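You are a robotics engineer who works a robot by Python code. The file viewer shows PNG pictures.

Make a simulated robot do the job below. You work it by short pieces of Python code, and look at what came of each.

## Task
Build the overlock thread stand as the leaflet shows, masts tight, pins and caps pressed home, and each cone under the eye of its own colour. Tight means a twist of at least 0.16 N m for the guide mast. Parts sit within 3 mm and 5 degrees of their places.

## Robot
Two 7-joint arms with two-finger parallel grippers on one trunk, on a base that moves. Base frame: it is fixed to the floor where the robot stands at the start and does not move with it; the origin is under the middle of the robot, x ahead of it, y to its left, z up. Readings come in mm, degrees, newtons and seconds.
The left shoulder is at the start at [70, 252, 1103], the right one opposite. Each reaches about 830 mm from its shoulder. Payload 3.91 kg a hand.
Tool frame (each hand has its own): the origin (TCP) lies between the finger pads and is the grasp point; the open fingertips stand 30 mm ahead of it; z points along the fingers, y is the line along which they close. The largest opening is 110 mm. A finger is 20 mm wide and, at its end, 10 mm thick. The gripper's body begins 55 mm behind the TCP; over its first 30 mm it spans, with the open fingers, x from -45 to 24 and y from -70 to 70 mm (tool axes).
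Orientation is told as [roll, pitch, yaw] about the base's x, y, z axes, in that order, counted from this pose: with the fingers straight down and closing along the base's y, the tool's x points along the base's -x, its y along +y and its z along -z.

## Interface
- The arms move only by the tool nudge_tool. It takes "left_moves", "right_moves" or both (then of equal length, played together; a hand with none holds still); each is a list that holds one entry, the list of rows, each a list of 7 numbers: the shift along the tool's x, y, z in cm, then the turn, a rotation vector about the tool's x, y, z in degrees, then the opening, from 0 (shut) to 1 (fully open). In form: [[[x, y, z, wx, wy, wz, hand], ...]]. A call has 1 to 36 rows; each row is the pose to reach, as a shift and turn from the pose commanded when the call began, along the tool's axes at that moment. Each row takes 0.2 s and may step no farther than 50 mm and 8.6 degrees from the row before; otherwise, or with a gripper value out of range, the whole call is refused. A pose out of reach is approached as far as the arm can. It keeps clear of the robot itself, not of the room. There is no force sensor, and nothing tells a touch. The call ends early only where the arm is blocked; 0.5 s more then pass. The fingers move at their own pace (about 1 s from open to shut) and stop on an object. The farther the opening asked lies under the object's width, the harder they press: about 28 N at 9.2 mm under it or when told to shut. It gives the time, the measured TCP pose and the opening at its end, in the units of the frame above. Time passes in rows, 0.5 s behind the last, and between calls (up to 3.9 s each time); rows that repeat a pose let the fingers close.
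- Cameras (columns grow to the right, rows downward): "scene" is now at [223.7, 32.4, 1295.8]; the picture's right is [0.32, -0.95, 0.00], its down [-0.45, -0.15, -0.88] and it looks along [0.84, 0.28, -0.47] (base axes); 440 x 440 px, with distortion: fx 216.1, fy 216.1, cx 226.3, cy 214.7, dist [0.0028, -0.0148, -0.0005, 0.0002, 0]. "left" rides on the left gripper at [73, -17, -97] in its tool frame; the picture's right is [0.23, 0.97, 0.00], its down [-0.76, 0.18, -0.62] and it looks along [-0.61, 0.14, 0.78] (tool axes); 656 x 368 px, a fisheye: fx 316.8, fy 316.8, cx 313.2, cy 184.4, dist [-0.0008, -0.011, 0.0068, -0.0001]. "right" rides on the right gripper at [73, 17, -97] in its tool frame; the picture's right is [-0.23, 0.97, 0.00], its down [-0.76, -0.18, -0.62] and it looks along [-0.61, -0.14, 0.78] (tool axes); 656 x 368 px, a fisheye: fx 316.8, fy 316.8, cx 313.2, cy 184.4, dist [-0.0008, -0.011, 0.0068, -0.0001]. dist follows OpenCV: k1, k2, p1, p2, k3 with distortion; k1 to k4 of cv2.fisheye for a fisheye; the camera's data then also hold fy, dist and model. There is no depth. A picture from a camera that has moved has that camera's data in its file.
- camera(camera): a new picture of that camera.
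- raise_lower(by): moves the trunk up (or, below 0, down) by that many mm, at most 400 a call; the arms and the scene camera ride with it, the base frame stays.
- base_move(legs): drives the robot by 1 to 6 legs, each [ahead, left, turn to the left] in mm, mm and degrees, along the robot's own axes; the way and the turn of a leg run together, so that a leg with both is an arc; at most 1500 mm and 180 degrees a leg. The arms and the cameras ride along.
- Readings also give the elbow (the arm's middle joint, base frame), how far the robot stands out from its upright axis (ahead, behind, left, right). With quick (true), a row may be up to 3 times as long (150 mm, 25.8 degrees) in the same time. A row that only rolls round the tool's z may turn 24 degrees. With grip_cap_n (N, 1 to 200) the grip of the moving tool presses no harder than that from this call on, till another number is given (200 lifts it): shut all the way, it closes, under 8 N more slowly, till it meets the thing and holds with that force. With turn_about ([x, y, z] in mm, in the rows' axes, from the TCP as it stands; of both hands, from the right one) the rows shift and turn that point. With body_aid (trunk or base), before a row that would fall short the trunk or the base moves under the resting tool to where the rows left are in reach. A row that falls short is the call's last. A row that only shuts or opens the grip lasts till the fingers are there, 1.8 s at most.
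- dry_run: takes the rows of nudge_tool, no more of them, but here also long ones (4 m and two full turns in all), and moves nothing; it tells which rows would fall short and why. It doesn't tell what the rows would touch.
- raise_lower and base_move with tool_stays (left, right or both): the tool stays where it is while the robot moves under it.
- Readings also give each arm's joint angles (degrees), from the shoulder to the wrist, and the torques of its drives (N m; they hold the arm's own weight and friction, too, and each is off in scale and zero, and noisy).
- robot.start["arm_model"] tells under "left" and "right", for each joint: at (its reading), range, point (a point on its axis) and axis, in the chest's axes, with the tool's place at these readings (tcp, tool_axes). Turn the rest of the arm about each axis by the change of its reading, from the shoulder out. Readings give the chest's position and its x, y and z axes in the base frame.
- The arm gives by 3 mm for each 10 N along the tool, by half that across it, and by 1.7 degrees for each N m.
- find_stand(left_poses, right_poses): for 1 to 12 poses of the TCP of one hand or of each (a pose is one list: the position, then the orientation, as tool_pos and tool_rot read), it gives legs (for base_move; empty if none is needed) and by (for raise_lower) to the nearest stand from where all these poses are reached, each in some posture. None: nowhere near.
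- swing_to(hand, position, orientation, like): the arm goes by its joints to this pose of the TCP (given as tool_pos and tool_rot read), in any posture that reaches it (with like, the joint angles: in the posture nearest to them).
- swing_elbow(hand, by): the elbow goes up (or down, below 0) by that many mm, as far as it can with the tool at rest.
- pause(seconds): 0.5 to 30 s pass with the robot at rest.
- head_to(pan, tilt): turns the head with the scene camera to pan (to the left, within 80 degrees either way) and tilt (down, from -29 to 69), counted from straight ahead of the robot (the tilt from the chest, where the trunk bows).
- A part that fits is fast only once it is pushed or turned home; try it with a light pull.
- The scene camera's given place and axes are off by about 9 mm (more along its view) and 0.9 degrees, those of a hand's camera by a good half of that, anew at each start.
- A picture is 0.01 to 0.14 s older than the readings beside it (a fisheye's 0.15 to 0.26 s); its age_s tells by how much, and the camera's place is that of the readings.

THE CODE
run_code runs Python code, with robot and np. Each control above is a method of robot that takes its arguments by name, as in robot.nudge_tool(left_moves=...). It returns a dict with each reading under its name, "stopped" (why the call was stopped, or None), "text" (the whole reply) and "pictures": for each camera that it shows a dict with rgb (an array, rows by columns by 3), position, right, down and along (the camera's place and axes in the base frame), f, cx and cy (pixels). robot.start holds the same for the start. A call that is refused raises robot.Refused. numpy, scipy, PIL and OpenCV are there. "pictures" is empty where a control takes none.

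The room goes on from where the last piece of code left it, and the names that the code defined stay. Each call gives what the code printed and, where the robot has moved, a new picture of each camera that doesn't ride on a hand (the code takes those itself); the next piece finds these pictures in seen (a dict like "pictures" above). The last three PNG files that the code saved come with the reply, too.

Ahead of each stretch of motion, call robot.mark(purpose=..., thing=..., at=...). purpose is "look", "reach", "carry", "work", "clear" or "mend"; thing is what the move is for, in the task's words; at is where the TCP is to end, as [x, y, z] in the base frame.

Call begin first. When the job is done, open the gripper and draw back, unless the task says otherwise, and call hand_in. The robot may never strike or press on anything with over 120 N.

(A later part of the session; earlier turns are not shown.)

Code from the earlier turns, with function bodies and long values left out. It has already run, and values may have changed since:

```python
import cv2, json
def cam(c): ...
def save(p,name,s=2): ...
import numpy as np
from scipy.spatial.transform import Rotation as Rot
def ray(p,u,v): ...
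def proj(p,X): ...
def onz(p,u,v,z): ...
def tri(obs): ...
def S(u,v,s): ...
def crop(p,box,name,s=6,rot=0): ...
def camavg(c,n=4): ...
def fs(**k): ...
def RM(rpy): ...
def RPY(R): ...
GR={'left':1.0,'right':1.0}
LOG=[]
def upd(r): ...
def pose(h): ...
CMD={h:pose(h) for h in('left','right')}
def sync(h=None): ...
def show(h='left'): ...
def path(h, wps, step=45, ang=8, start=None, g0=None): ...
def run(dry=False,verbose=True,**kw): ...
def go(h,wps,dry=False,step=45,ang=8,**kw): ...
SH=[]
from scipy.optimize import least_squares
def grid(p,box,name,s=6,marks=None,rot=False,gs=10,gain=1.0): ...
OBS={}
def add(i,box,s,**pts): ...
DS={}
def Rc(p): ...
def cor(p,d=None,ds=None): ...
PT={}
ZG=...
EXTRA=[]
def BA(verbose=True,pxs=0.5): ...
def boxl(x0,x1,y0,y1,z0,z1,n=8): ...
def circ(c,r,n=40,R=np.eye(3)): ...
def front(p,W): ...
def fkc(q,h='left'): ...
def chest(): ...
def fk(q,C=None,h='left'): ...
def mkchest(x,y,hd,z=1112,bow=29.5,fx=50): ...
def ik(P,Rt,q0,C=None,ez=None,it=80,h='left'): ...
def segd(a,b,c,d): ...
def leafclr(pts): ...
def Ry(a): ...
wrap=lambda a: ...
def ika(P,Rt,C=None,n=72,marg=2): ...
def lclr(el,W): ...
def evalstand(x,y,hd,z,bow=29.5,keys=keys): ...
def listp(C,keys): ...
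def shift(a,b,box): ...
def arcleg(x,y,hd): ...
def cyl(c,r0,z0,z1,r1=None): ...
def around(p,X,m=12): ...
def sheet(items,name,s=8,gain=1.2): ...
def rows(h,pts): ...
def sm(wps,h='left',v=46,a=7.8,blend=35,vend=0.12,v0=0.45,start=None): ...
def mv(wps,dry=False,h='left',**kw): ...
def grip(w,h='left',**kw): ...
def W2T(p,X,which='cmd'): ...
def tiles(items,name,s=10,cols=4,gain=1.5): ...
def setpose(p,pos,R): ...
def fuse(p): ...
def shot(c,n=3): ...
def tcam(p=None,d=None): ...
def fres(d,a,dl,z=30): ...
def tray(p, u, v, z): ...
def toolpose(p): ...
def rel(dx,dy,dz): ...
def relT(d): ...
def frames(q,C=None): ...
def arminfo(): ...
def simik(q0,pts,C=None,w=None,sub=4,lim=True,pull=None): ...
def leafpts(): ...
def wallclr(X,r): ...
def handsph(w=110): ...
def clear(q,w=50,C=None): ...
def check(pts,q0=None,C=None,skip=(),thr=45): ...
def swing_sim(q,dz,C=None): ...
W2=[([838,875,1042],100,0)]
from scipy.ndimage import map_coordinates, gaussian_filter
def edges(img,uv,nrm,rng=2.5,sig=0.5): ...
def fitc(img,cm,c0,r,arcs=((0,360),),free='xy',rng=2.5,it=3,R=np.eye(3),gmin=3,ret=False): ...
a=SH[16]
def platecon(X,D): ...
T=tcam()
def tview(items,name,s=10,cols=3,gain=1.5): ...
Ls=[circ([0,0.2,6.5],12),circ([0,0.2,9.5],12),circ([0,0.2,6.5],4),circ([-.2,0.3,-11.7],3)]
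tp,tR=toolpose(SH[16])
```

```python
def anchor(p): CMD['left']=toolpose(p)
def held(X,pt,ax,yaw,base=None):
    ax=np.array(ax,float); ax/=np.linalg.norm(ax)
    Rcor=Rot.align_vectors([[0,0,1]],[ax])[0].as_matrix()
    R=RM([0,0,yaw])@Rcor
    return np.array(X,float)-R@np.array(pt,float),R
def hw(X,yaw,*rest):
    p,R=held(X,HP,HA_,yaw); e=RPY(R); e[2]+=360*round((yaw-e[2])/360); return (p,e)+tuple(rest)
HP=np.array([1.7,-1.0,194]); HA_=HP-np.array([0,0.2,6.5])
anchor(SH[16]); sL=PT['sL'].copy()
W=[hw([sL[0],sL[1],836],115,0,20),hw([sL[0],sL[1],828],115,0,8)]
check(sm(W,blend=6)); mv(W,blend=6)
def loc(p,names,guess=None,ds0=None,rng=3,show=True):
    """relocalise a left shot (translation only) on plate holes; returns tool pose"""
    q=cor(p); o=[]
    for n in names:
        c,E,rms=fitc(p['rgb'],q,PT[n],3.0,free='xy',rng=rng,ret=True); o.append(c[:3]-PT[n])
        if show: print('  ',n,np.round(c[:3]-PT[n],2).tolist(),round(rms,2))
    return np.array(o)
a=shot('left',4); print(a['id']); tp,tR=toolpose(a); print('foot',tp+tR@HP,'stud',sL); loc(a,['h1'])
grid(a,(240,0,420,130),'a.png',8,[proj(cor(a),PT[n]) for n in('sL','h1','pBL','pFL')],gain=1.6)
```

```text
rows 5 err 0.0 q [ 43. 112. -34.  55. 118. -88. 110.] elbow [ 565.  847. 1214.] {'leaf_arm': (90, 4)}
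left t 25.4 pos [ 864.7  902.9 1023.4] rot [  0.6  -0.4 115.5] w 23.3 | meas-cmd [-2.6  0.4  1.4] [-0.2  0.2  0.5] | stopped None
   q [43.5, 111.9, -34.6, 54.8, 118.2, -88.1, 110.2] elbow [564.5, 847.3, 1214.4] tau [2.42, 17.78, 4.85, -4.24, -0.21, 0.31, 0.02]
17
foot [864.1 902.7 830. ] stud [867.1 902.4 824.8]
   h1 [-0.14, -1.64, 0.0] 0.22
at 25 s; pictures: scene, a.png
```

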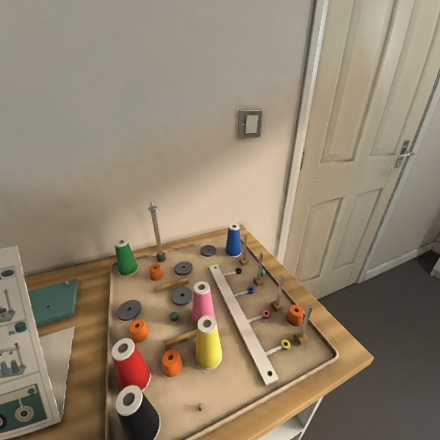

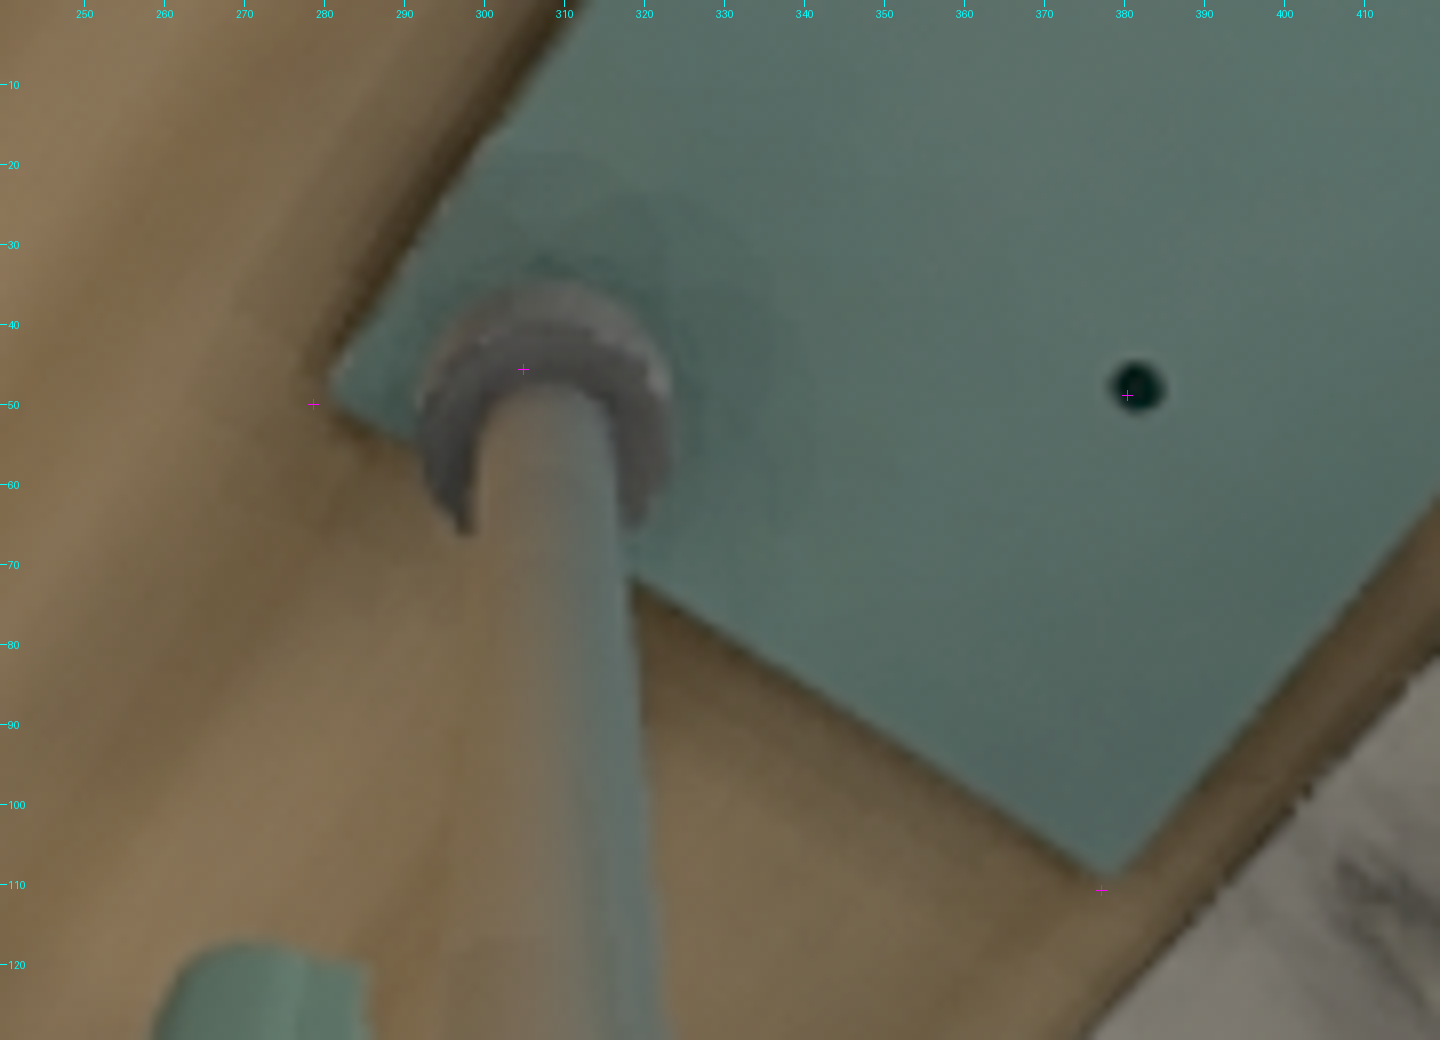

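```python
PL=dict(o=(PT['h2']+PT['h3'])/2,ang=np.degrees(np.arctan2(-(PT['h1']-PT['h4'])[0],(PT['h1']-PT['h4'])[1])),nf=-40.,nb=80.5,ue=175.5,sn=62.7,su=156.5,hs=80.)
def P2W(n,u,z=0,pl=None):
    pl=pl or PL; a=np.radians(pl['ang']); n,u,z=np.broadcast_arrays(np.array(n,float),np.array(u,float),np.array(z,float))
    return pl['o']+np.stack([n*np.cos(a)-u*np.sin(a),n*np.sin(a)+u*np.cos(a),z],-1)
def W2P(X):
    a=np.radians(PL['ang']); d=np.array(X)-PL['o']; return np.stack([d[...,0]*np.cos(a)+d[...,1]*np.sin(a),-d[...,0]*np.sin(a)+d[...,1]*np.cos(a),d[...,2]],-1)
for n in ['h1','h2','h3','h4','sL','sR','pFL','pBL','pBR']: print(n,W2P(PT[n]))
def handmask(p,extra=()):
    M=np.zeros(p['rgb'].shape[:2],np.uint8); T=tcam(); w=p['w']/2
    def hull(X,d=3):
        uv=proj(T,X); h=cv2.convexHull(np.round(uv).astype(np.int32)); cv2.fillConvexPoly(M,h,1); cv2.polylines(M,[h],True,1,2*d)
    for s_ in(-1,1):
        hull(np.vstack(boxl(-10,10,s_*w,s_*(w+11),30,-55))); hull(np.vstack(boxl(-12,12,s_*w,s_*(w+17),13,-55)))
    hull(np.vstack(boxl(-24,25,-70,70,-52,-90)))
    for X in extra: hull(X)
    yy,xx=np.mgrid[:M.shape[0],:M.shape[1]]; M[np.hypot(xx-313,yy-184)>325]=1; M[:3]=1; M[:,:3]=1; M[:,-3:]=1; M[275:]=1
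    return M
def platefeat(campos,holes,pl=None):
    pl=pl or PL; c=W2P(campos); F=[]
    def line(a,b,k):
        t=np.linspace(.03,.97,k)[:,None]; A=P2W(*a,pl=pl); B=P2W(*b,pl=pl); F.append((A+(B-A)*t,np.tile((B-A)/np.linalg.norm(B-A),(k,1))))
    if c[0]>pl['nf']+4: line((pl['nf'],-pl['ue']),(pl['nf'],pl['ue']),90)
    if c[0]<pl['nb']-4: line((pl['nb'],-pl['ue']),(pl['nb'],pl['ue']),90)
    if c[1]<pl['ue']-4: line((pl['nf'],pl['ue']),(pl['nb'],pl['ue']),50)
    if c[1]>-pl['ue']+4: line((pl['nf'],-pl['ue']),(pl['nb'],-pl['ue']),50)
    th=np.linspace(0,2*np.pi,24,endpoint=False)
    for k in holes: F.append((P2W(0,(2.5-k)*pl['hs'],pl=pl)+3.05*np.stack([np.cos(th),np.sin(th),0*th],1),np.stack([-np.sin(th),np.cos(th),0*th],1)))
    return np.vstack([f[0] for f in F]),np.vstack([f[1] for f in F])
def getedges(p,q,X,Tn,M,rng):
    uv=proj(q,X); t=proj(q,X+.05*Tn)-uv; n=np.stack([t[:,1],-t[:,0]],1); n/=np.linalg.norm(n,axis=1)[:,None]
    iu=np.round(uv).astype(int); ok=(iu[:,0]>=0)&(iu[:,0]<M.shape[1])&(iu[:,1]>=0)&(iu[:,1]<M.shape[0]); ok[ok]=M[iu[ok,1],iu[ok,0]]==0
    E,g=edges(p['rgb'],uv,n,rng); return E,n,ok&(g>4)
def locate(p,holes=(1,2,3,4),extra=(),rngs=(4,2,1.2),sig=(1.5,.15),feats=None,quiet=False):
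    M=handmask(p,extra); ds=DS.get(p['id'],np.zeros(6)).copy(); cp=cor(p,ds=ds)['position']
    X,Tn=platefeat(cp,holes) if feats is None else feats
    for rg in rngs:
        E,n,ok=getedges(p,cor(p,ds=ds),X,Tn,M,rg)
        f=lambda d:np.concatenate([((proj(cor(p,ds=d),X[ok])-E[ok])*n[ok]).sum(1)/.6,d/np.array([sig[0]]*3+[sig[1]]*3)])
        s=least_squares(f,ds,loss='cauchy',f_scale=1.); ds=s.x
    DS[p['id']]=ds; p['E']=E[ok]; e=s.fun[:-6]*.6
    if not quiet: print('  locate',p['id'],'n',ok.sum(),'inl',(np.abs(e)<.5).sum(),'med %.2f'%np.median(np.abs(e)),np.round(ds,2).tolist())
    return toolpose(p)
MAST=[np.vstack([circ([1.5,-1,174],14),circ([1.7,-1,194],14)]),np.vstack([circ([0,0,5],12),circ([1.5,-1,174],8)])]
ids=[15,16,17]; keysP=['nf','nb','ue']
for i in ids: locate(SH[i],extra=MAST)
for it in range(2):
    D_={}
    for i in ids:
        q=cor(SH[i]); X,Tn=platefeat(q['position'],(1,2,3,4)); D_[i]=(q['position'],)+getedges(SH[i],q,X,Tn,handmask(SH[i],MAST),1.5)
    def f(x):
        pl=dict(PL); pl.update(dict(zip(keysP,x[:3]))); r=[]
        for k,i in enumerate(ids):
            d=x[3+6*k:9+6*k]; cp,E,n,ok=D_[i]; X,_=platefeat(cp,(1,2,3,4),pl)
            r+=[((proj(cor(SH[i],ds=d),X[ok])-E[ok])*n[ok]).sum(1)/.6,d/np.array([1,1,1,.12,.12,.12])]
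        return np.concatenate(r)
    s=least_squares(f,np.concatenate([[PL[k] for k in keysP]]+[DS[i] for i in ids]),loss='cauchy'); PL.update(dict(zip(keysP,s.x[:3])))
    for k,i in enumerate(ids): DS[i]=s.x[3+6*k:9+6*k]
print(PL,[np.round(DS[i],2).tolist() for i in ids])
q=cor(SH[16]); print('stud top',W2P(onz(q,270.6,58.8,PL['o'][2]+8)),'base',W2P(onz(q,272,56,PL['o'][2])))
tp,tR=locate(SH[17],extra=MAST); print('foot',W2P(tp+tR@HP),'collar',W2P(tp+tR@[0,.2,6.5]),tp,CMD['left'][0])
st=[circ(P2W(PL['sn'],PL['su'],z),3.9) for z in(0,8)]
tiles([(SH[16],(255,42,290,75),[proj(q,x) for x in st])],'a.png',20)
```

```text
h1 [  0. 120.  -0.]
h2 [-0. 40. -0.]
h3 [  0. -40.   0.]
h4 [   0.  -120.    -0.1]
sL [ 62.8 156.6   8.1]
sR [  62.7 -156.6    8. ]
pFL [-40.  175.2  -0. ]
pBL [ 80.5 175.2  -0. ]
pBR [  78.8 -175.8   -0. ]
  locate 15 n 154 inl 153 med 0.09 [-0.55, -0.76, 1.59, -0.07, -0.01, -0.52]
  locate 16 n 102 inl 101 med 0.15 [-0.38, 0.3, 0.02, 0.04, 0.03, -0.02]
  locate 17 n 93 inl 93 med 0.08 [0.46, 0.77, 0.72, 0.2, -0.01, -0.0]
{'o': array([819.3, 740.7, 816.7]), 'ang': np.float64(5.3915169636336575), 'nf': np.float64(-39.989971166317446), 'nb': np.float64(80.12462489561324), 'ue': np.float64(175.08344352940648), 'sn': 62.7, 'su': 156.5, 'hs': 80.0} [[-0.5, -0.59, 0.51, -0.04, 0.02, -0.52], [-0.56, 0.42, -0.99, 0.02, 0.05, -0.02], [0.1, 1.27, -0.17, 0.08, -0.0, 0.0]]
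stud top [ 62.5 156.9   8. ] base [ 62.2 156.1   0. ]
  locate 17 n 93 inl 92 med 0.07 [0.09, 1.28, -0.3, 0.09, 0.0, -0.0]
foot [ 60.1 158.8  13.1] collar [ 60.8 159.  200.6] [ 865.2  904.7 1023.8] [ 867.3  902.5 1022. ]
at 25 s; pictures: a.png
```

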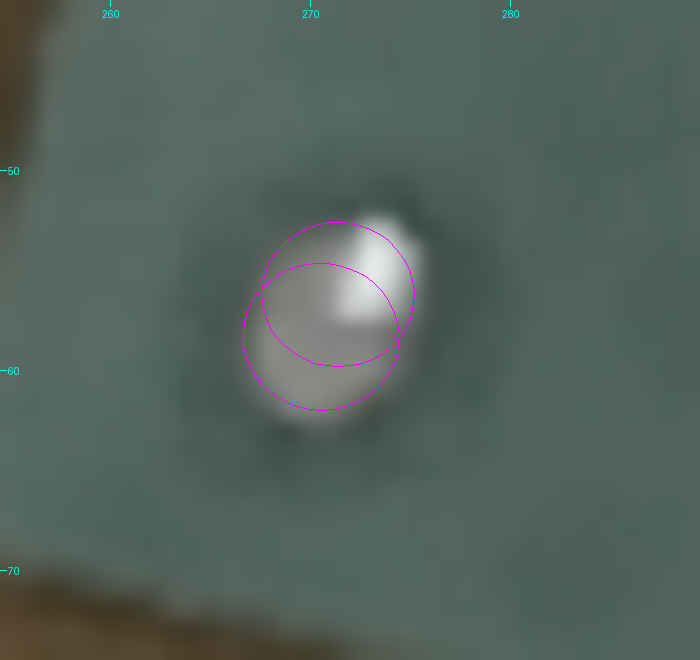

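```python
PL['sn']=62.2; PL['su']=156.2; PL['nb']=80; PL['ue']=175
a=shot('left',4); print(a['position'],SH[17]['position'],a['age_s'])
tp,tR=locate(a,extra=MAST); print('foot',W2P(tp+tR@HP),'collar',W2P(tp+tR@[0,.2,6.5]),tp,CMD['left'][0])
print(shift(SH[17],a,(340,10,420,120)))
print(LOG[-1])
```

```text
[ 912.6  844.4 1120.2] [ 912.6  844.4 1120.2] 0.2
  locate 18 n 93 inl 92 med 0.08 [0.02, 1.33, -0.55, 0.07, 0.01, 0.0]
foot [ 60.  158.7  12.9] collar [ 60.8 159.  200.4] [ 865.1  904.7 1023.6] [ 867.3  902.5 1022. ]
[ 0. -0.]
time: 25.4
left_tool_pos: [864.7, 902.9, 1023.4]
left_tool_rot: [0.6, -0.4, 115.5]
left_width: 23.3
left_joint angles: [43.5, 111.9, -34.6, 54.8, 118.2, -88.1, 110.2]
left_joint torques: [2.42, 17.78, 4.85, -4.24, -0.21, 0.31, 0.02]
left_elbow: [564.5, 847.3, 1214.4]
right_tool_pos: [254.1, 40.8, 1099.4]
right_tool_rot: [0.0, 0.0, -39.8]
right_width: 109.9
right_joint angles: [140.4, 58.9, -74.8, 128.3, -59.8, 108.0, -104.2]
right_joint torques: [11.38, -1.16, 5.44, -2.25, 0.08, 0.01, -0.03]
right_elbow: [6.5, -105.1, 1180.5]
left joints allow a turn about the tool's z of: [280.0, -80.0]
trunk travel left (down, up): [-366.0, 148.0]
robot x, y, heading: [150.3, 454.6, -40.1]
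stands out: [392.0, 302.0, 864.0, 591.0]
chest position: [188.9, 422.3, 1112.5]
chest axes: [[0.6683, -0.5568, -0.4932], [0.6403, 0.7681, 0.0004], [0.3786, -0.3161, 0.8699]]
head pan, tilt: [18.5, 28.2]
at 25 s; pictures: none, as the robot has not moved
```

```python
def dP(dn,du,dz): return P2W(dn,du,dz)-PL['o']
def step(d,n=2,g=None,**kw):
    p,R=CMD['left']; g=GR['left'] if g is None else g/110
    return run(left=[(p+np.array(d)*(k+1)/n,R,g) for k in range(n)],**kw)
def look(extra=(),holes=(1,2,3,4),n=3,**kw):
    a=shot('left',n); tp,tR=locate(a,holes,extra,**kw); print('  held pt (plate)',W2P(tp+tR@HP),'tcp-cmd',tp-CMD['left'][0],'rpy',np.round(RPY(tR),2).tolist()); return a,tp,tR
step(dP(2.2,-2.5,-2))
a,tp,tR=look(MAST)
```

```text
left t 26.0 pos [ 867.3  900.4 1023.4] rot [  0.6  -0.7 115.5] w 23.3 | meas-cmd [-2.4  0.2  3.4] [0.1 0.3 0.5] | stopped None
   q [42.6, 111.7, -33.5, 54.6, 117.9, -88.2, 110.5] elbow [565.2, 845.2, 1214.6] tau [2.6, 16.8, 3.99, -3.07, -0.11, 0.6, 0.06]
  locate 19 n 93 inl 93 med 0.08 [-1.37, 2.75, 0.25, 0.06, 0.06, 0.06]
  held pt (plate) [ 60.2 158.3  13. ] tcp-cmd [-4.1  3.4  3.6] rpy [0.62, -0.76, 115.46]
at 26 s; pictures: scene
```

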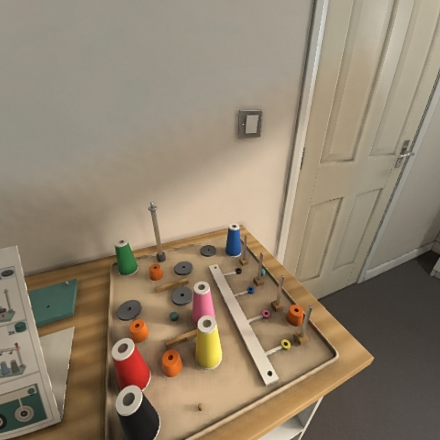

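```python
b=shot('left',4)
for nm,box in [('hole',(365,35,400,62)),('plate corner',(350,85,400,125)),('table corner',(165,70,235,140)),('leaflet fin',(430,80,560,260)),('foot',(290,30,325,66)),('collar',(285,145,335,215))]:
    try: print(nm,np.round(shift(SH[18],SH[19],box),2).tolist(),np.round(shift(SH[19],b,box),2).tolist())
    except Exception as e: print(nm,'fail')
tiles([(SH[18],(130,0,600,280),None),(b,(130,0,600,280),None)],'a.png',2,cols=1)
print(b['position'],SH[19]['position'],SH[18]['position'])
```

```text
hole [-0.07000000029802322, 0.3799999952316284] [-0.019999999552965164, -0.0]
plate corner [-0.11999999731779099, 0.1899999976158142] [-0.009999999776482582, 0.019999999552965164]
table corner [-0.11999999731779099, 0.10999999940395355] [0.009999999776482582, 0.009999999776482582]
leaflet fin [-0.5600000023841858, 0.14000000059604645] [0.0, -0.0]
foot [0.05999999865889549, 0.38999998569488525] [0.0, -0.019999999552965164]
collar [0.019999999552965164, 0.0] [-0.0, -0.0]
[ 914.8  841.6 1119.1] [ 914.8  841.6 1119.1] [ 912.6  844.4 1120.2]
at 26 s; pictures: a.png
```

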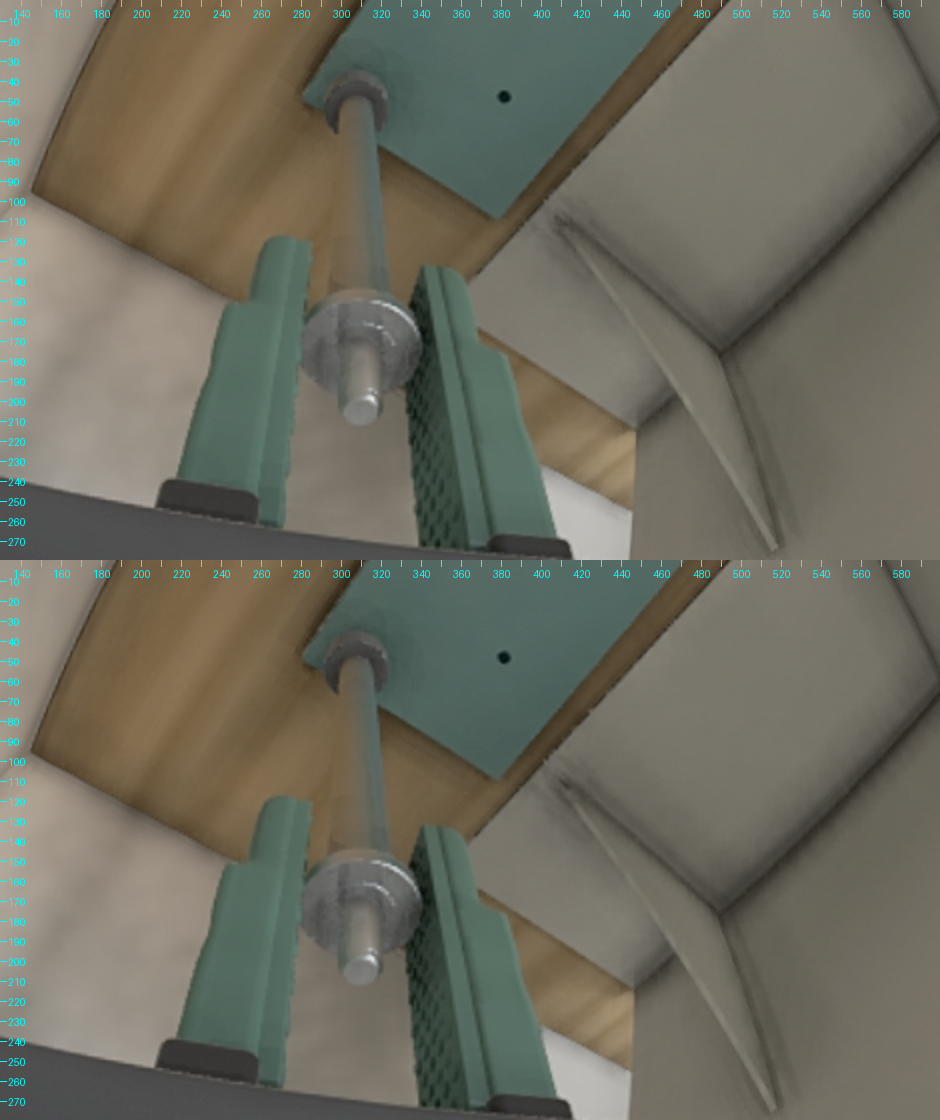

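```python
def st(sg,h): return [circ(P2W(PL['sn'],sg*PL['su'],z),4) for z in(0,h)]
it=[]
for ov in(0,1):
  for i,sg in[(9,-1),(10,-1),(7,-1),(16,1)]:
    q=cor(SH[i]); c=proj(q,P2W(PL['sn'],sg*PL['su'],5)); box=(int(c[0])-10,int(c[1])-10,int(c[0])+10,int(c[1])+10)
    it.append((SH[i],box,[proj(q,x) for x in st(sg,12)] if ov else None))
tiles(it,'a.png',20,4,gain=1.4)
```

```text
at 26 s; pictures: a.png
```

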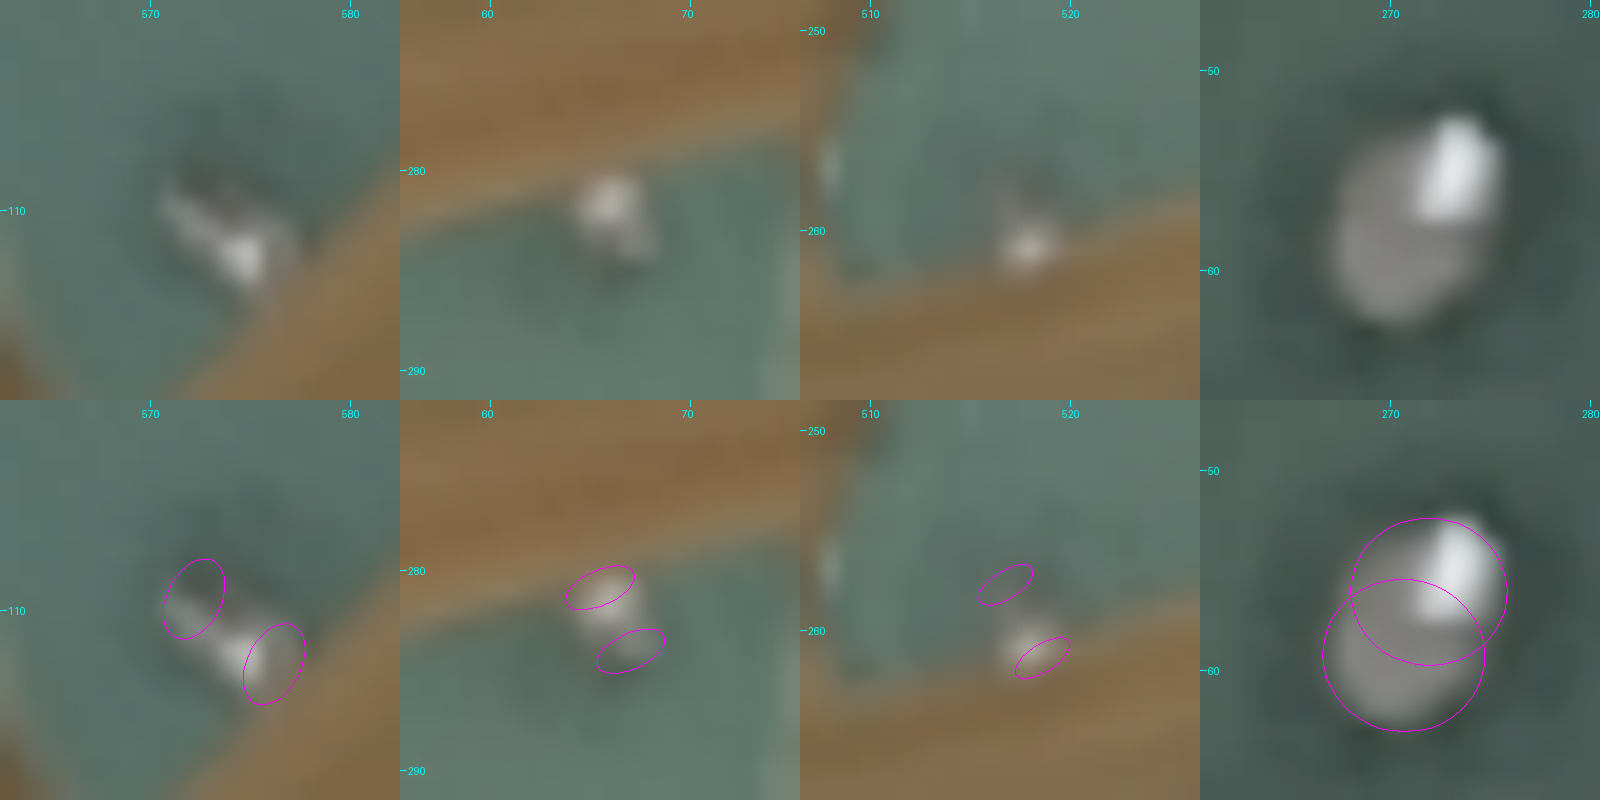

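```python
robot.mark(purpose='mend',thing='guide mast',at=list(map(float,rel(-1,1,6.5))))
step(dP(-1.6,1.4,6.5),3)
a,tp,tR=look(MAST)
T=tcam(); print(fitc(a['rgb'],T,[1.5,-.9,174],13.5,[(-130,-90),(90,130)],'xy'),np.round(shift(SH[16],a,(298,32,318,50)),2).tolist())
```

```text
left t 27.1 pos [ 865.8  901.2 1025.9] rot [  0.5  -0.5 115.2] w 23.3 | meas-cmd [-2.2 -0.3 -0.6] [-0.1  0.1  0.2] | stopped None
   q [41.6, 112.7, -34.2, 54.7, 119.7, -87.5, 109.8] elbow [562.4, 847.2, 1219.1] tau [3.36, 20.39, 5.47, -4.85, -0.14, 0.08, -0.04]
  locate 21 n 95 inl 95 med 0.07 [0.51, 0.89, -0.92, 0.2, -0.02, 0.05]
  held pt (plate) [ 62.6 157.3  14.8] tcp-cmd [-0.7  1.3 -1. ] rpy [0.38, -0.69, 115.3]
[ -0.4  -0.1 174.   13.5] [1.9800000190734863, 3.5299999713897705]
at 27 s; pictures: scene
```

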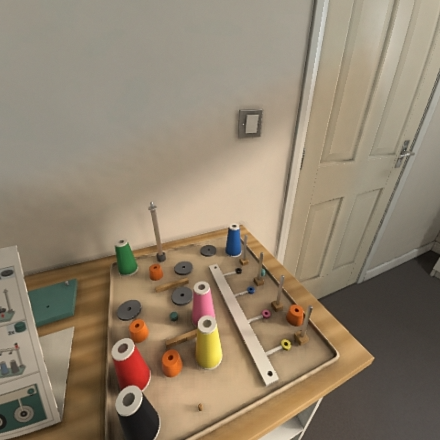

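```python
Ls=[circ([1.5,-0.9,174],13.5),circ([1.7,-1.0,194],13.5),circ([1.5,-0.9,174],7)]
tview([(SH[i],(285,28,330,76),Ls) for i in(17,19,21)],'a.png',12)
Ls=[circ([0,0.2,6.5],12),circ([0,0.2,9.5],12),circ([0,0.2,6.5],4),circ([-.2,0.3,-11.7],3)]
tview([(SH[i],(272,135,348,220),Ls) for i in(16,21)],'b.png',9)
```

```text
at 27 s; pictures: a.png, b.png
```

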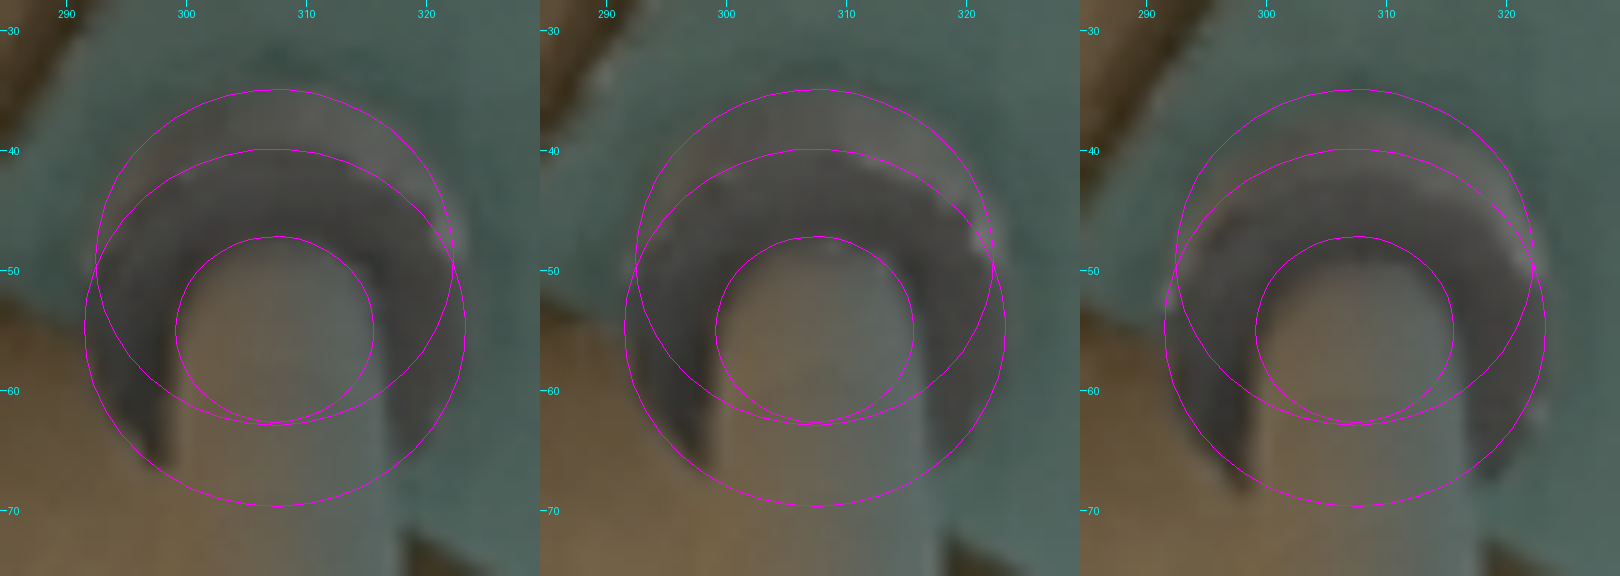

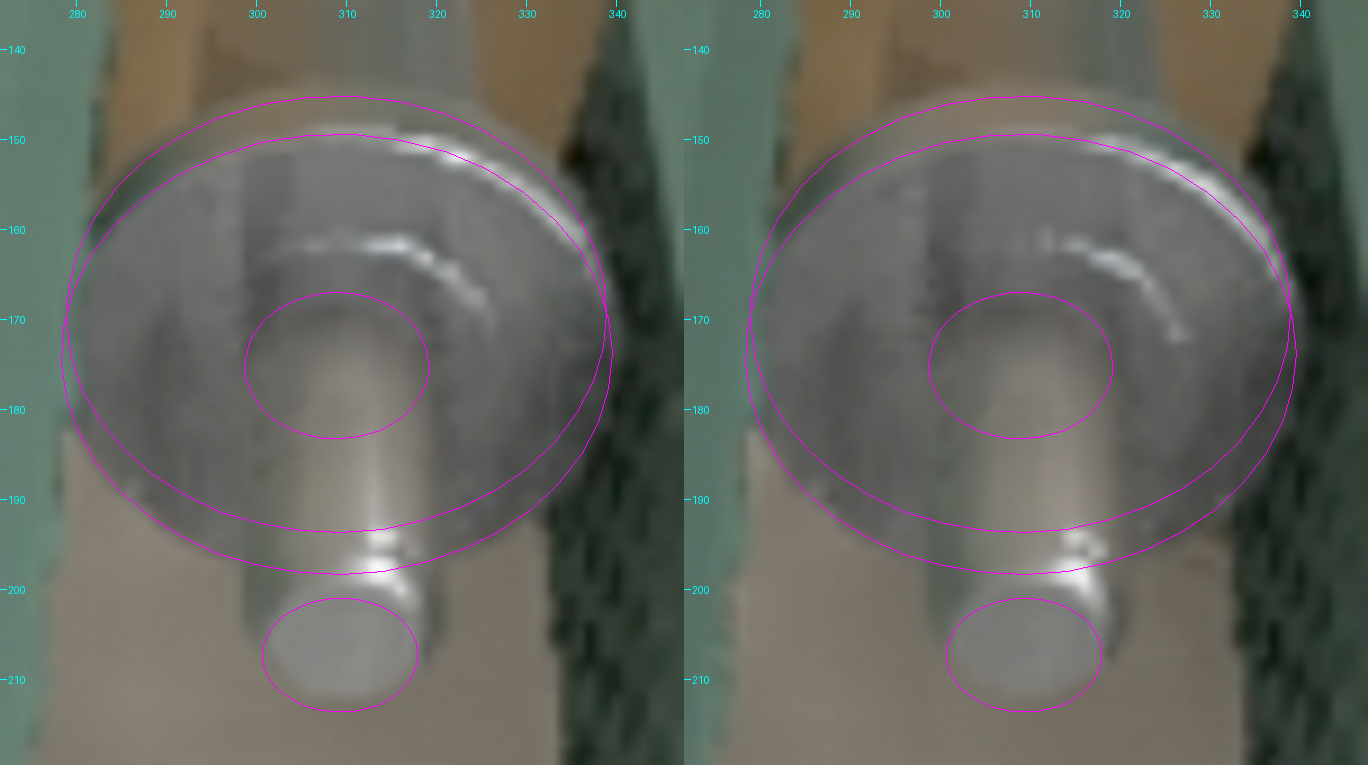

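```python
def foot(p,x0=0,y0=-.7,show=True):
    T=tcam(); c1=fitc(p['rgb'],T,[x0,y0,174],13.45,[(-140,-85),(85,140),(-50,50)],'xy',rng=1.8)
    c2=fitc(p['rgb'],T,[c1[0]*1.1,c1[1]*1.1,194],13.45,[(-60,60)],'x',rng=1.5)
    if show: print('  foot top',np.round(c1[:2],2).tolist(),'bottom',np.round(c2[:2],2).tolist())
    return np.array([(c1[0]*1.115+c2[0])/2,c1[1]*1.115,194])
for i,x0 in[(16,1.5),(17,1.5),(19,1.3),(21,-.4)]: print(i,foot(SH[i],x0))
HP=foot(SH[21],-.4); COL=np.array([0,.2,6.5]); HA_=HP-COL
tp,tR=toolpose(SH[21]); print(W2P(tp+tR@HP),W2P(tp+tR@COL))
def servo(p,X,yaw=None,n=3,g=None,go=True,**kw):
    """move so that the held point goes to X with the held axis upright, relative to the pose seen in shot p"""
    tp,tR=toolpose(p); yaw=RPY(tR)[2] if yaw is None else yaw
    P_,R_=held(X,HP,HA_,yaw); c,cR=CMD['left']; dR=R_@tR.T
    print('  servo dp',P_-tp,'dR',np.round(np.degrees(Rot.from_matrix(dR).as_rotvec()),2).tolist())
    rv=Rot.from_matrix(dR).as_rotvec(); g=GR['left'] if g is None else g/110
    if go: return run(left=[(c+(P_-tp)*t,Rot.from_rotvec(rv*t).as_matrix()@cR,g) for t in np.arange(1,n+1)/n],**kw)
servo(SH[21],P2W(62.2,156.2,14.8),n=2)
a,tp,tR=look(MAST); print(foot(a,HP[0]),W2P(tp+tR@COL))
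```

```text
foot top [1.39, -1.05] bottom [2.19, -1.15]
16 [  1.9  -1.2 194. ]
  foot top [1.69, -0.73] bottom [2.19, -0.8]
17 [  2.   -0.8 194. ]
  foot top [0.99, -0.5] bottom [1.87, -0.55]
19 [  1.5  -0.6 194. ]
  foot top [-0.3, -0.22] bottom [0.22, -0.24]
21 [ -0.1  -0.2 194. ]
  foot top [-0.3, -0.22] bottom [0.22, -0.24]
[ 61.3 158.7  14.9] [ 62.8 156.8 202.4]
  servo dp [-0.6 -0.6 -0. ] dR [-0.54, -0.52, -0.0]
left t 27.8 pos [ 866.   900.8 1025.5] rot [  0.3  -0.3 115.3] w 23.3 | meas-cmd [-1.4 -0.  -1. ] [0.4 0.4 0.3] | stopped None
   q [42.9, 112.9, -35.3, 55.5, 119.9, -86.9, 110.1] elbow [562.0, 848.4, 1217.8] tau [4.03, 20.22, 5.52, -4.57, -0.03, 0.19, -0.02]
  locate 22 n 94 inl 94 med 0.08 [0.38, 1.04, 0.11, 0.06, 0.01, 0.04]
  held pt (plate) [ 61.8 157.5  15.5] tcp-cmd [-0.5  1.7 -0.3] rpy [0.23, -0.29, 115.36]
  foot top [-0.26, -0.18] bottom [0.44, -0.19]
[  0.1  -0.2 194. ] [ 62.4 156.6 203. ]
at 28 s; pictures: scene
```

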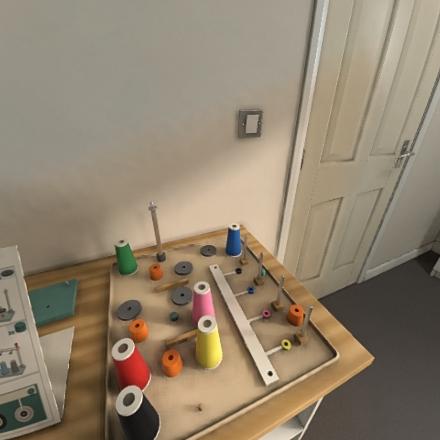

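```python
HP=np.array([0.05,-0.2,194]); HA_=HP-COL
robot.mark(purpose='carry',thing='guide mast',at=[866.5,902,1018])
servo(a,P2W(62.2,156.2,13.8),n=2)
a,tp,tR=look(MAST); print(foot(a,HP[0]),W2P(tp+tR@COL))
```

```text
servo dp [-0.2 -0.4 -1.7] dR [-0.21, -0.22, -0.0]
left t 28.7 pos [ 866.6  900.4 1025.4] rot [  0.2   0.4 115.3] w 23.3 | meas-cmd [-0.6  0.   0.6] [-0.   0.2  0.3] | stopped None
   q [43.5, 112.7, -35.6, 55.3, 120.1, -86.9, 109.8] elbow [564.1, 845.7, 1216.8] tau [3.25, 19.53, 5.61, -4.64, -0.13, 0.22, 0.02]
  locate 23 n 95 inl 95 med 0.08 [-0.68, 2.08, -0.06, 0.06, 0.03, 0.02]
  held pt (plate) [ 62.5 155.5  14.6] tcp-cmd [-0.4  2.4  0.5] rpy [0.26, 0.38, 115.35]
  foot top [-0.22, -0.13] bottom [0.33, -0.14]
[  0.   -0.1 194. ] [ 62.4 156.9 202.1]
at 29 s; pictures: scene
```

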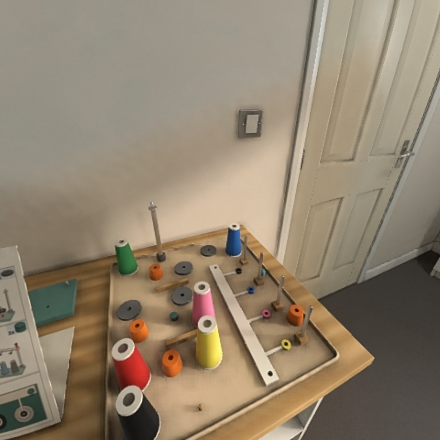

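```python
step(dP(-0.2,0.3,-7),4)
a,tp,tR=look(MAST); print(foot(a,HP[0]),W2P(tp+tR@COL))
```

```text
left t 29.7 pos [ 864.8  901.3 1017.1] rot [  0.1   0.5 115.4] w 23.3 | meas-cmd [-2.2  0.6 -0.7] [-0.1  0.1  0.4] | stopped None
   q [44.7, 112.5, -37.3, 56.4, 120.1, -85.7, 110.2] elbow [562.4, 847.2, 1215.6] tau [3.02, 19.52, 5.37, -4.53, -0.25, 0.12, 0.06]
  locate 24 n 96 inl 96 med 0.08 [0.14, 0.75, 0.08, 0.08, 0.02, 0.01]
  held pt (plate) [ 62.  155.1   7.5] tcp-cmd [-1.2  1.8  0.4] rpy [0.09, 0.48, 115.36]
  foot top [-1.04, -0.54] bottom [-0.71, -0.59]
[ -0.9  -0.6 194. ] [ 61.4 156.6 195. ]
at 30 s; pictures: scene
```

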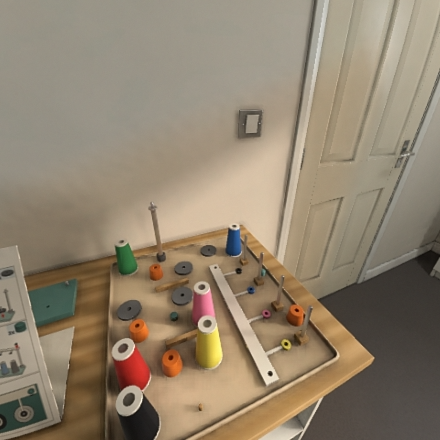

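```python
HP=np.array([-0.9,-0.6,194]); HA_=HP-COL
step(dP(0.7,-0.3,-4.5),3)
a,tp,tR=look(MAST); print(foot(a,HP[0]),W2P(tp+tR@COL))
```

```text
left t 30.4 pos [ 864.9  901.1 1017.1] rot [  0.1   0.5 115.4] w 23.3 | meas-cmd [-2.8  0.7  3.8] [-0.1  0.1  0.4] | stopped None
   q [44.4, 112.2, -36.9, 56.1, 119.9, -85.8, 110.2] elbow [561.0, 852.7, 1216.8] tau [2.71, 15.54, 3.79, -3.29, -0.07, 0.41, 0.04]
  locate 25 n 96 inl 95 med 0.08 [-0.3, 1.44, -1.37, 0.08, -0.0, 0.03]
  held pt (plate) [ 61.8 156.7   6. ] tcp-cmd [-2.3  2.5  3.4] rpy [0.08, 0.47, 115.38]
  foot top [-0.8, -0.24] bottom [-0.02, -0.27]
[ -0.5  -0.3 194. ] [ 61.1 157.1 193.5]
at 30 s; pictures: scene
```

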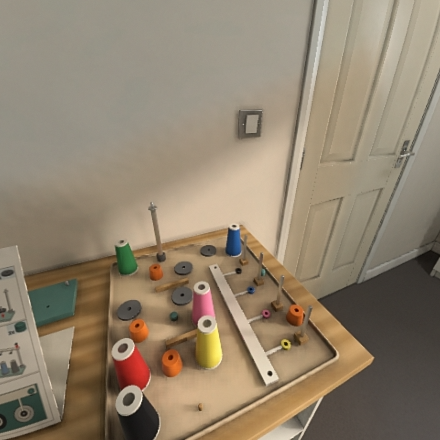

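```python
def roll(deg,dz=0,g=None,per=18,**kw):
    p,R=CMD['left']; n=max(2,int(np.ceil(abs(deg)/per))+1); w=np.ones(n); w[0]=.6; w[-1]=.4; t=np.cumsum(w)/w.sum(); g=GR['left'] if g is None else g/110
    return run(left=[(p+np.array([0,0,dz*x]),R@Rot.from_euler('z',deg*x,degrees=True).as_matrix(),g) for x in t],**kw)
# clearance of the sweep
p,R=CMD['left']; check([(p,R@Rot.from_euler('z',x,degrees=True).as_matrix(),.22) for x in range(10,251,10)])
robot.mark(purpose='work',thing='guide mast',at=list(map(float,p)))
roll(245,dz=-0.5,grip_cap_n=18)
a,tp,tR=look(MAST); print(foot(a,HP[0]),W2P(tp+tR@COL))
grid(a,(0,0,656,300),'a.png',2,a['E'],gs=20,gain=1.3)
```

```text
rows 25 err 0.0 q [  61.  104.  -35.   56.  101.  -95. -137.] elbow [ 563.  864. 1170.] {'leaf_arm': (57, 24), 'wall': (44, 21)}
left t 34.0 pos [ 864.9  899.5 1017.3] rot [   0.3   -0.2 -129.8] w 23.2 | meas-cmd [-2.8 -0.9  4.5] [0.1 0.1 0.2] | stopped None
   q [63.4, 104.4, -35.9, 56.9, 101.1, -95.4, -130.8] elbow [560.7, 866.8, 1169.9] tau [1.71, 16.17, 4.83, -3.19, -0.97, 0.27, 0.0]
  locate 26 n 55 inl 53 med 0.08 [0.37, 1.39, 0.39, 0.1, 0.01, 0.22]
  held pt (plate) [ 60.9 154.    5.7] tcp-cmd [-1.8  0.5  3.6] rpy [0.29, -0.11, -129.6]
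  foot top [1.61, -1.14] bottom [1.91, -1.25]
[  1.9  -1.3 194. ] [ 61.7 155.  193.2]
at 34 s; pictures: scene, a.png
```

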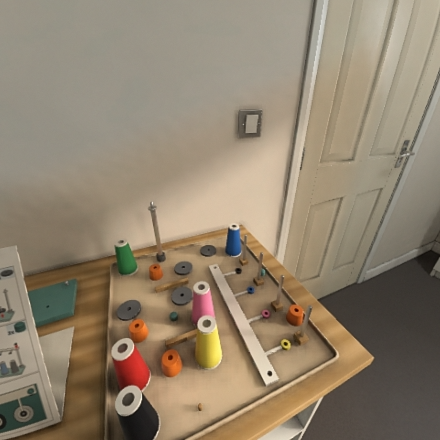

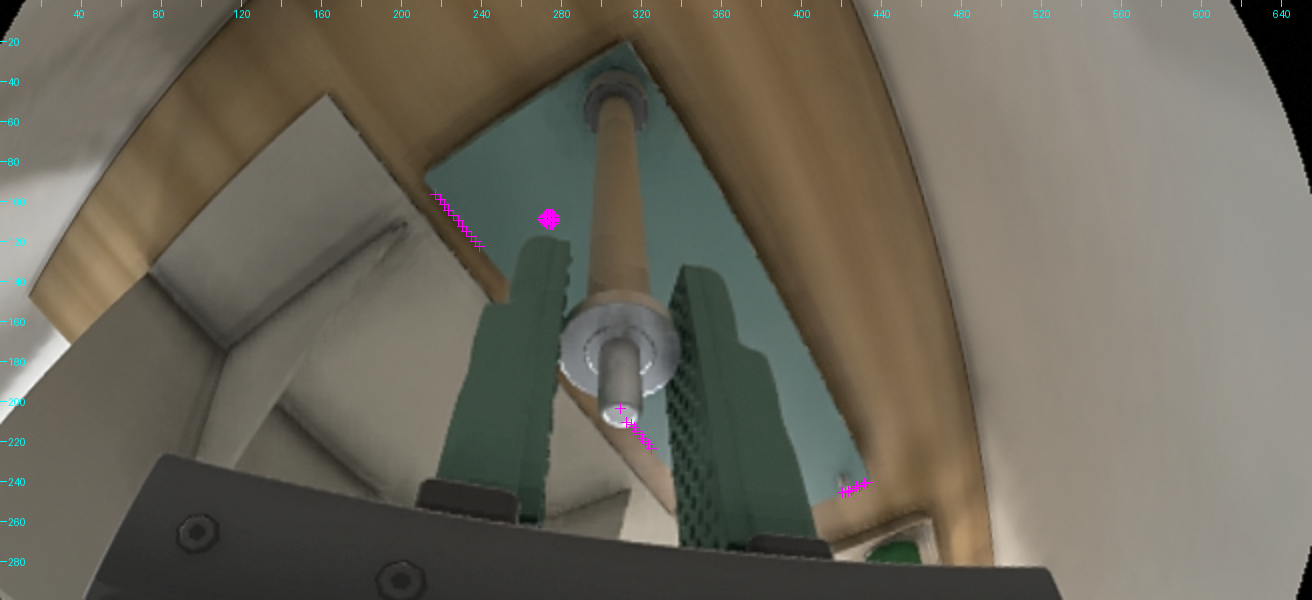

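```python
def rollpts(p,R,deg,g,dz=0,per=20):
    n=max(2,int(np.ceil(abs(deg)/per))+1); w=np.ones(n); w[0]=.7; w[-1]=.3; t=np.cumsum(w)/w.sum()
    return [(p+np.array([0,0,dz*x]),R@Rot.from_euler('z',deg*x,degrees=True).as_matrix(),g/110) for x in t]
p,R=CMD['left']; p2=p+[0,0,3]
run(left=[(p2,R,0),(p2,R,42/110)]+rollpts(p2,R,-245,42,per=22))
arminfo()
a,tp,tR=look(MAST); T=tcam()
def collar(p,z=6.5,c0=(0,0)):
    return fitc(p['rgb'],tcam(),[c0[0],c0[1],z],12,[(60,150),(210,300)],'xyz',rng=4,it=4)
print(foot(a,0),collar(a))
Ls=[circ([0,0,174],13.5),circ([0,0,194],13.5),circ([0,0,6.5],12),circ([0,0,-11.7],3)]
tview([(a,(250,20,370,230),Ls)],'a.png',6)
```

```text
left t 37.5 pos [ 865.2  901.9 1016.5] rot [  0.    0.6 115.5] w 42.5 | meas-cmd [-2.5  1.5  0.7] [-0.1 -0.1  0.5] | stopped None
   q [45.8, 111.7, -36.3, 56.0, 118.3, -86.7, 110.7] elbow [562.6, 849.8, 1208.5] tau [3.17, 19.82, 5.51, -4.31, -0.09, 0.25, 0.02]
   leaflet clearance of axis: forearm 143 upper 202 chest [189.7, 421.9, 1109.9]
  locate 27 n 96 inl 96 med 0.08 [-1.53, -0.51, -0.57, -0.02, 0.05, -2.17]
  held pt (plate) [ 63.5 156.3   5.4] tcp-cmd [-0.8  2.5  0.3] rpy [0.03, 0.56, 113.35]
  foot top [-1.63, 0.43] bottom [-0.95, 0.47]
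[ -1.4   0.5 194. ] [ 0.6  0.9  4.3 12. ]
at 37 s; pictures: scene, a.png
```

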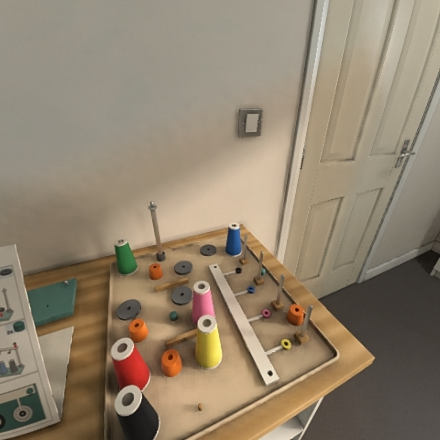

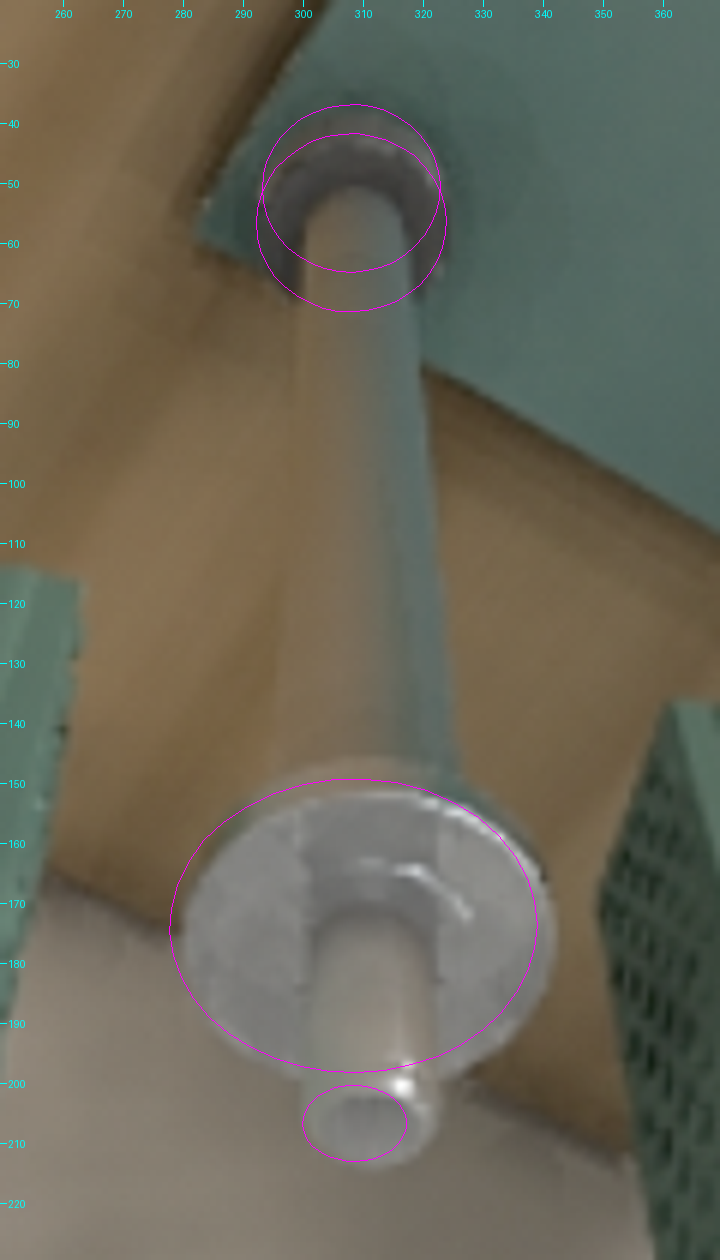

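```python
a,tp,tR=look(MAST); print(foot(a,0),collar(a),a['age_s'],SH[27]['age_s'])
print(np.round(shift(SH[27],a,(430,80,560,260)),2).tolist())
```

```text
locate 28 n 96 inl 95 med 0.09 [-1.59, -0.5, -0.64, -0.02, 0.04, -2.17]
  held pt (plate) [ 63.5 156.3   5.3] tcp-cmd [-0.8  2.5  0.2] rpy [0.03, 0.57, 113.34]
  foot top [-1.75, 0.79] bottom [-0.99, 0.86]
[ -1.5   0.9 194. ] [ 0.5  0.9  4.4 12. ] 0.189 0.189
[0.0, 0.0]
at 37 s; pictures: none, as the robot has not moved
```

```python
def backproj(p,u,v,z): return onz(cor(p),u,v,z)
for nm,box,z in [('hole',(365,35,400,62),816.7),('table corner',(135,80,165,110),800),('fin foot',(400,95,430,125),802),('fin base',(475,160,505,190),802)]:
    s_=shift(SH[25],SH[28],box) if nm!='hole' else shift(SH[25],SH[28],(365,30,400,66)); u,v=(box[0]+box[2])/2,(box[1]+box[3])/2
    print(nm,np.round(s_,2).tolist(),backproj(SH[25],u,v,z),backproj(SH[28],u+s_[0],v+s_[1],z))
tiles([(SH[25],(130,0,600,280),None),(SH[28],(130,0,600,280),None)],'a.png',2,cols=1)
```

```text
hole [1.340000033378601, -1.0] [813.  855.6 816.7] [813.  855.6 816.7]
table corner [3.119999885559082, 5.989999771118164] [ 977.9 1045.   800. ] [ 978.2 1045.1  800. ]
fin foot [3.5999999046325684, -1.940000057220459] [732.  881.3 802. ] [732.  881.3 802. ]
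fin base [6.369999885559082, -3.3299999237060547] [574.1 870.2 802. ] [572.2 870.3 802. ]
at 37 s; pictures: a.png
```

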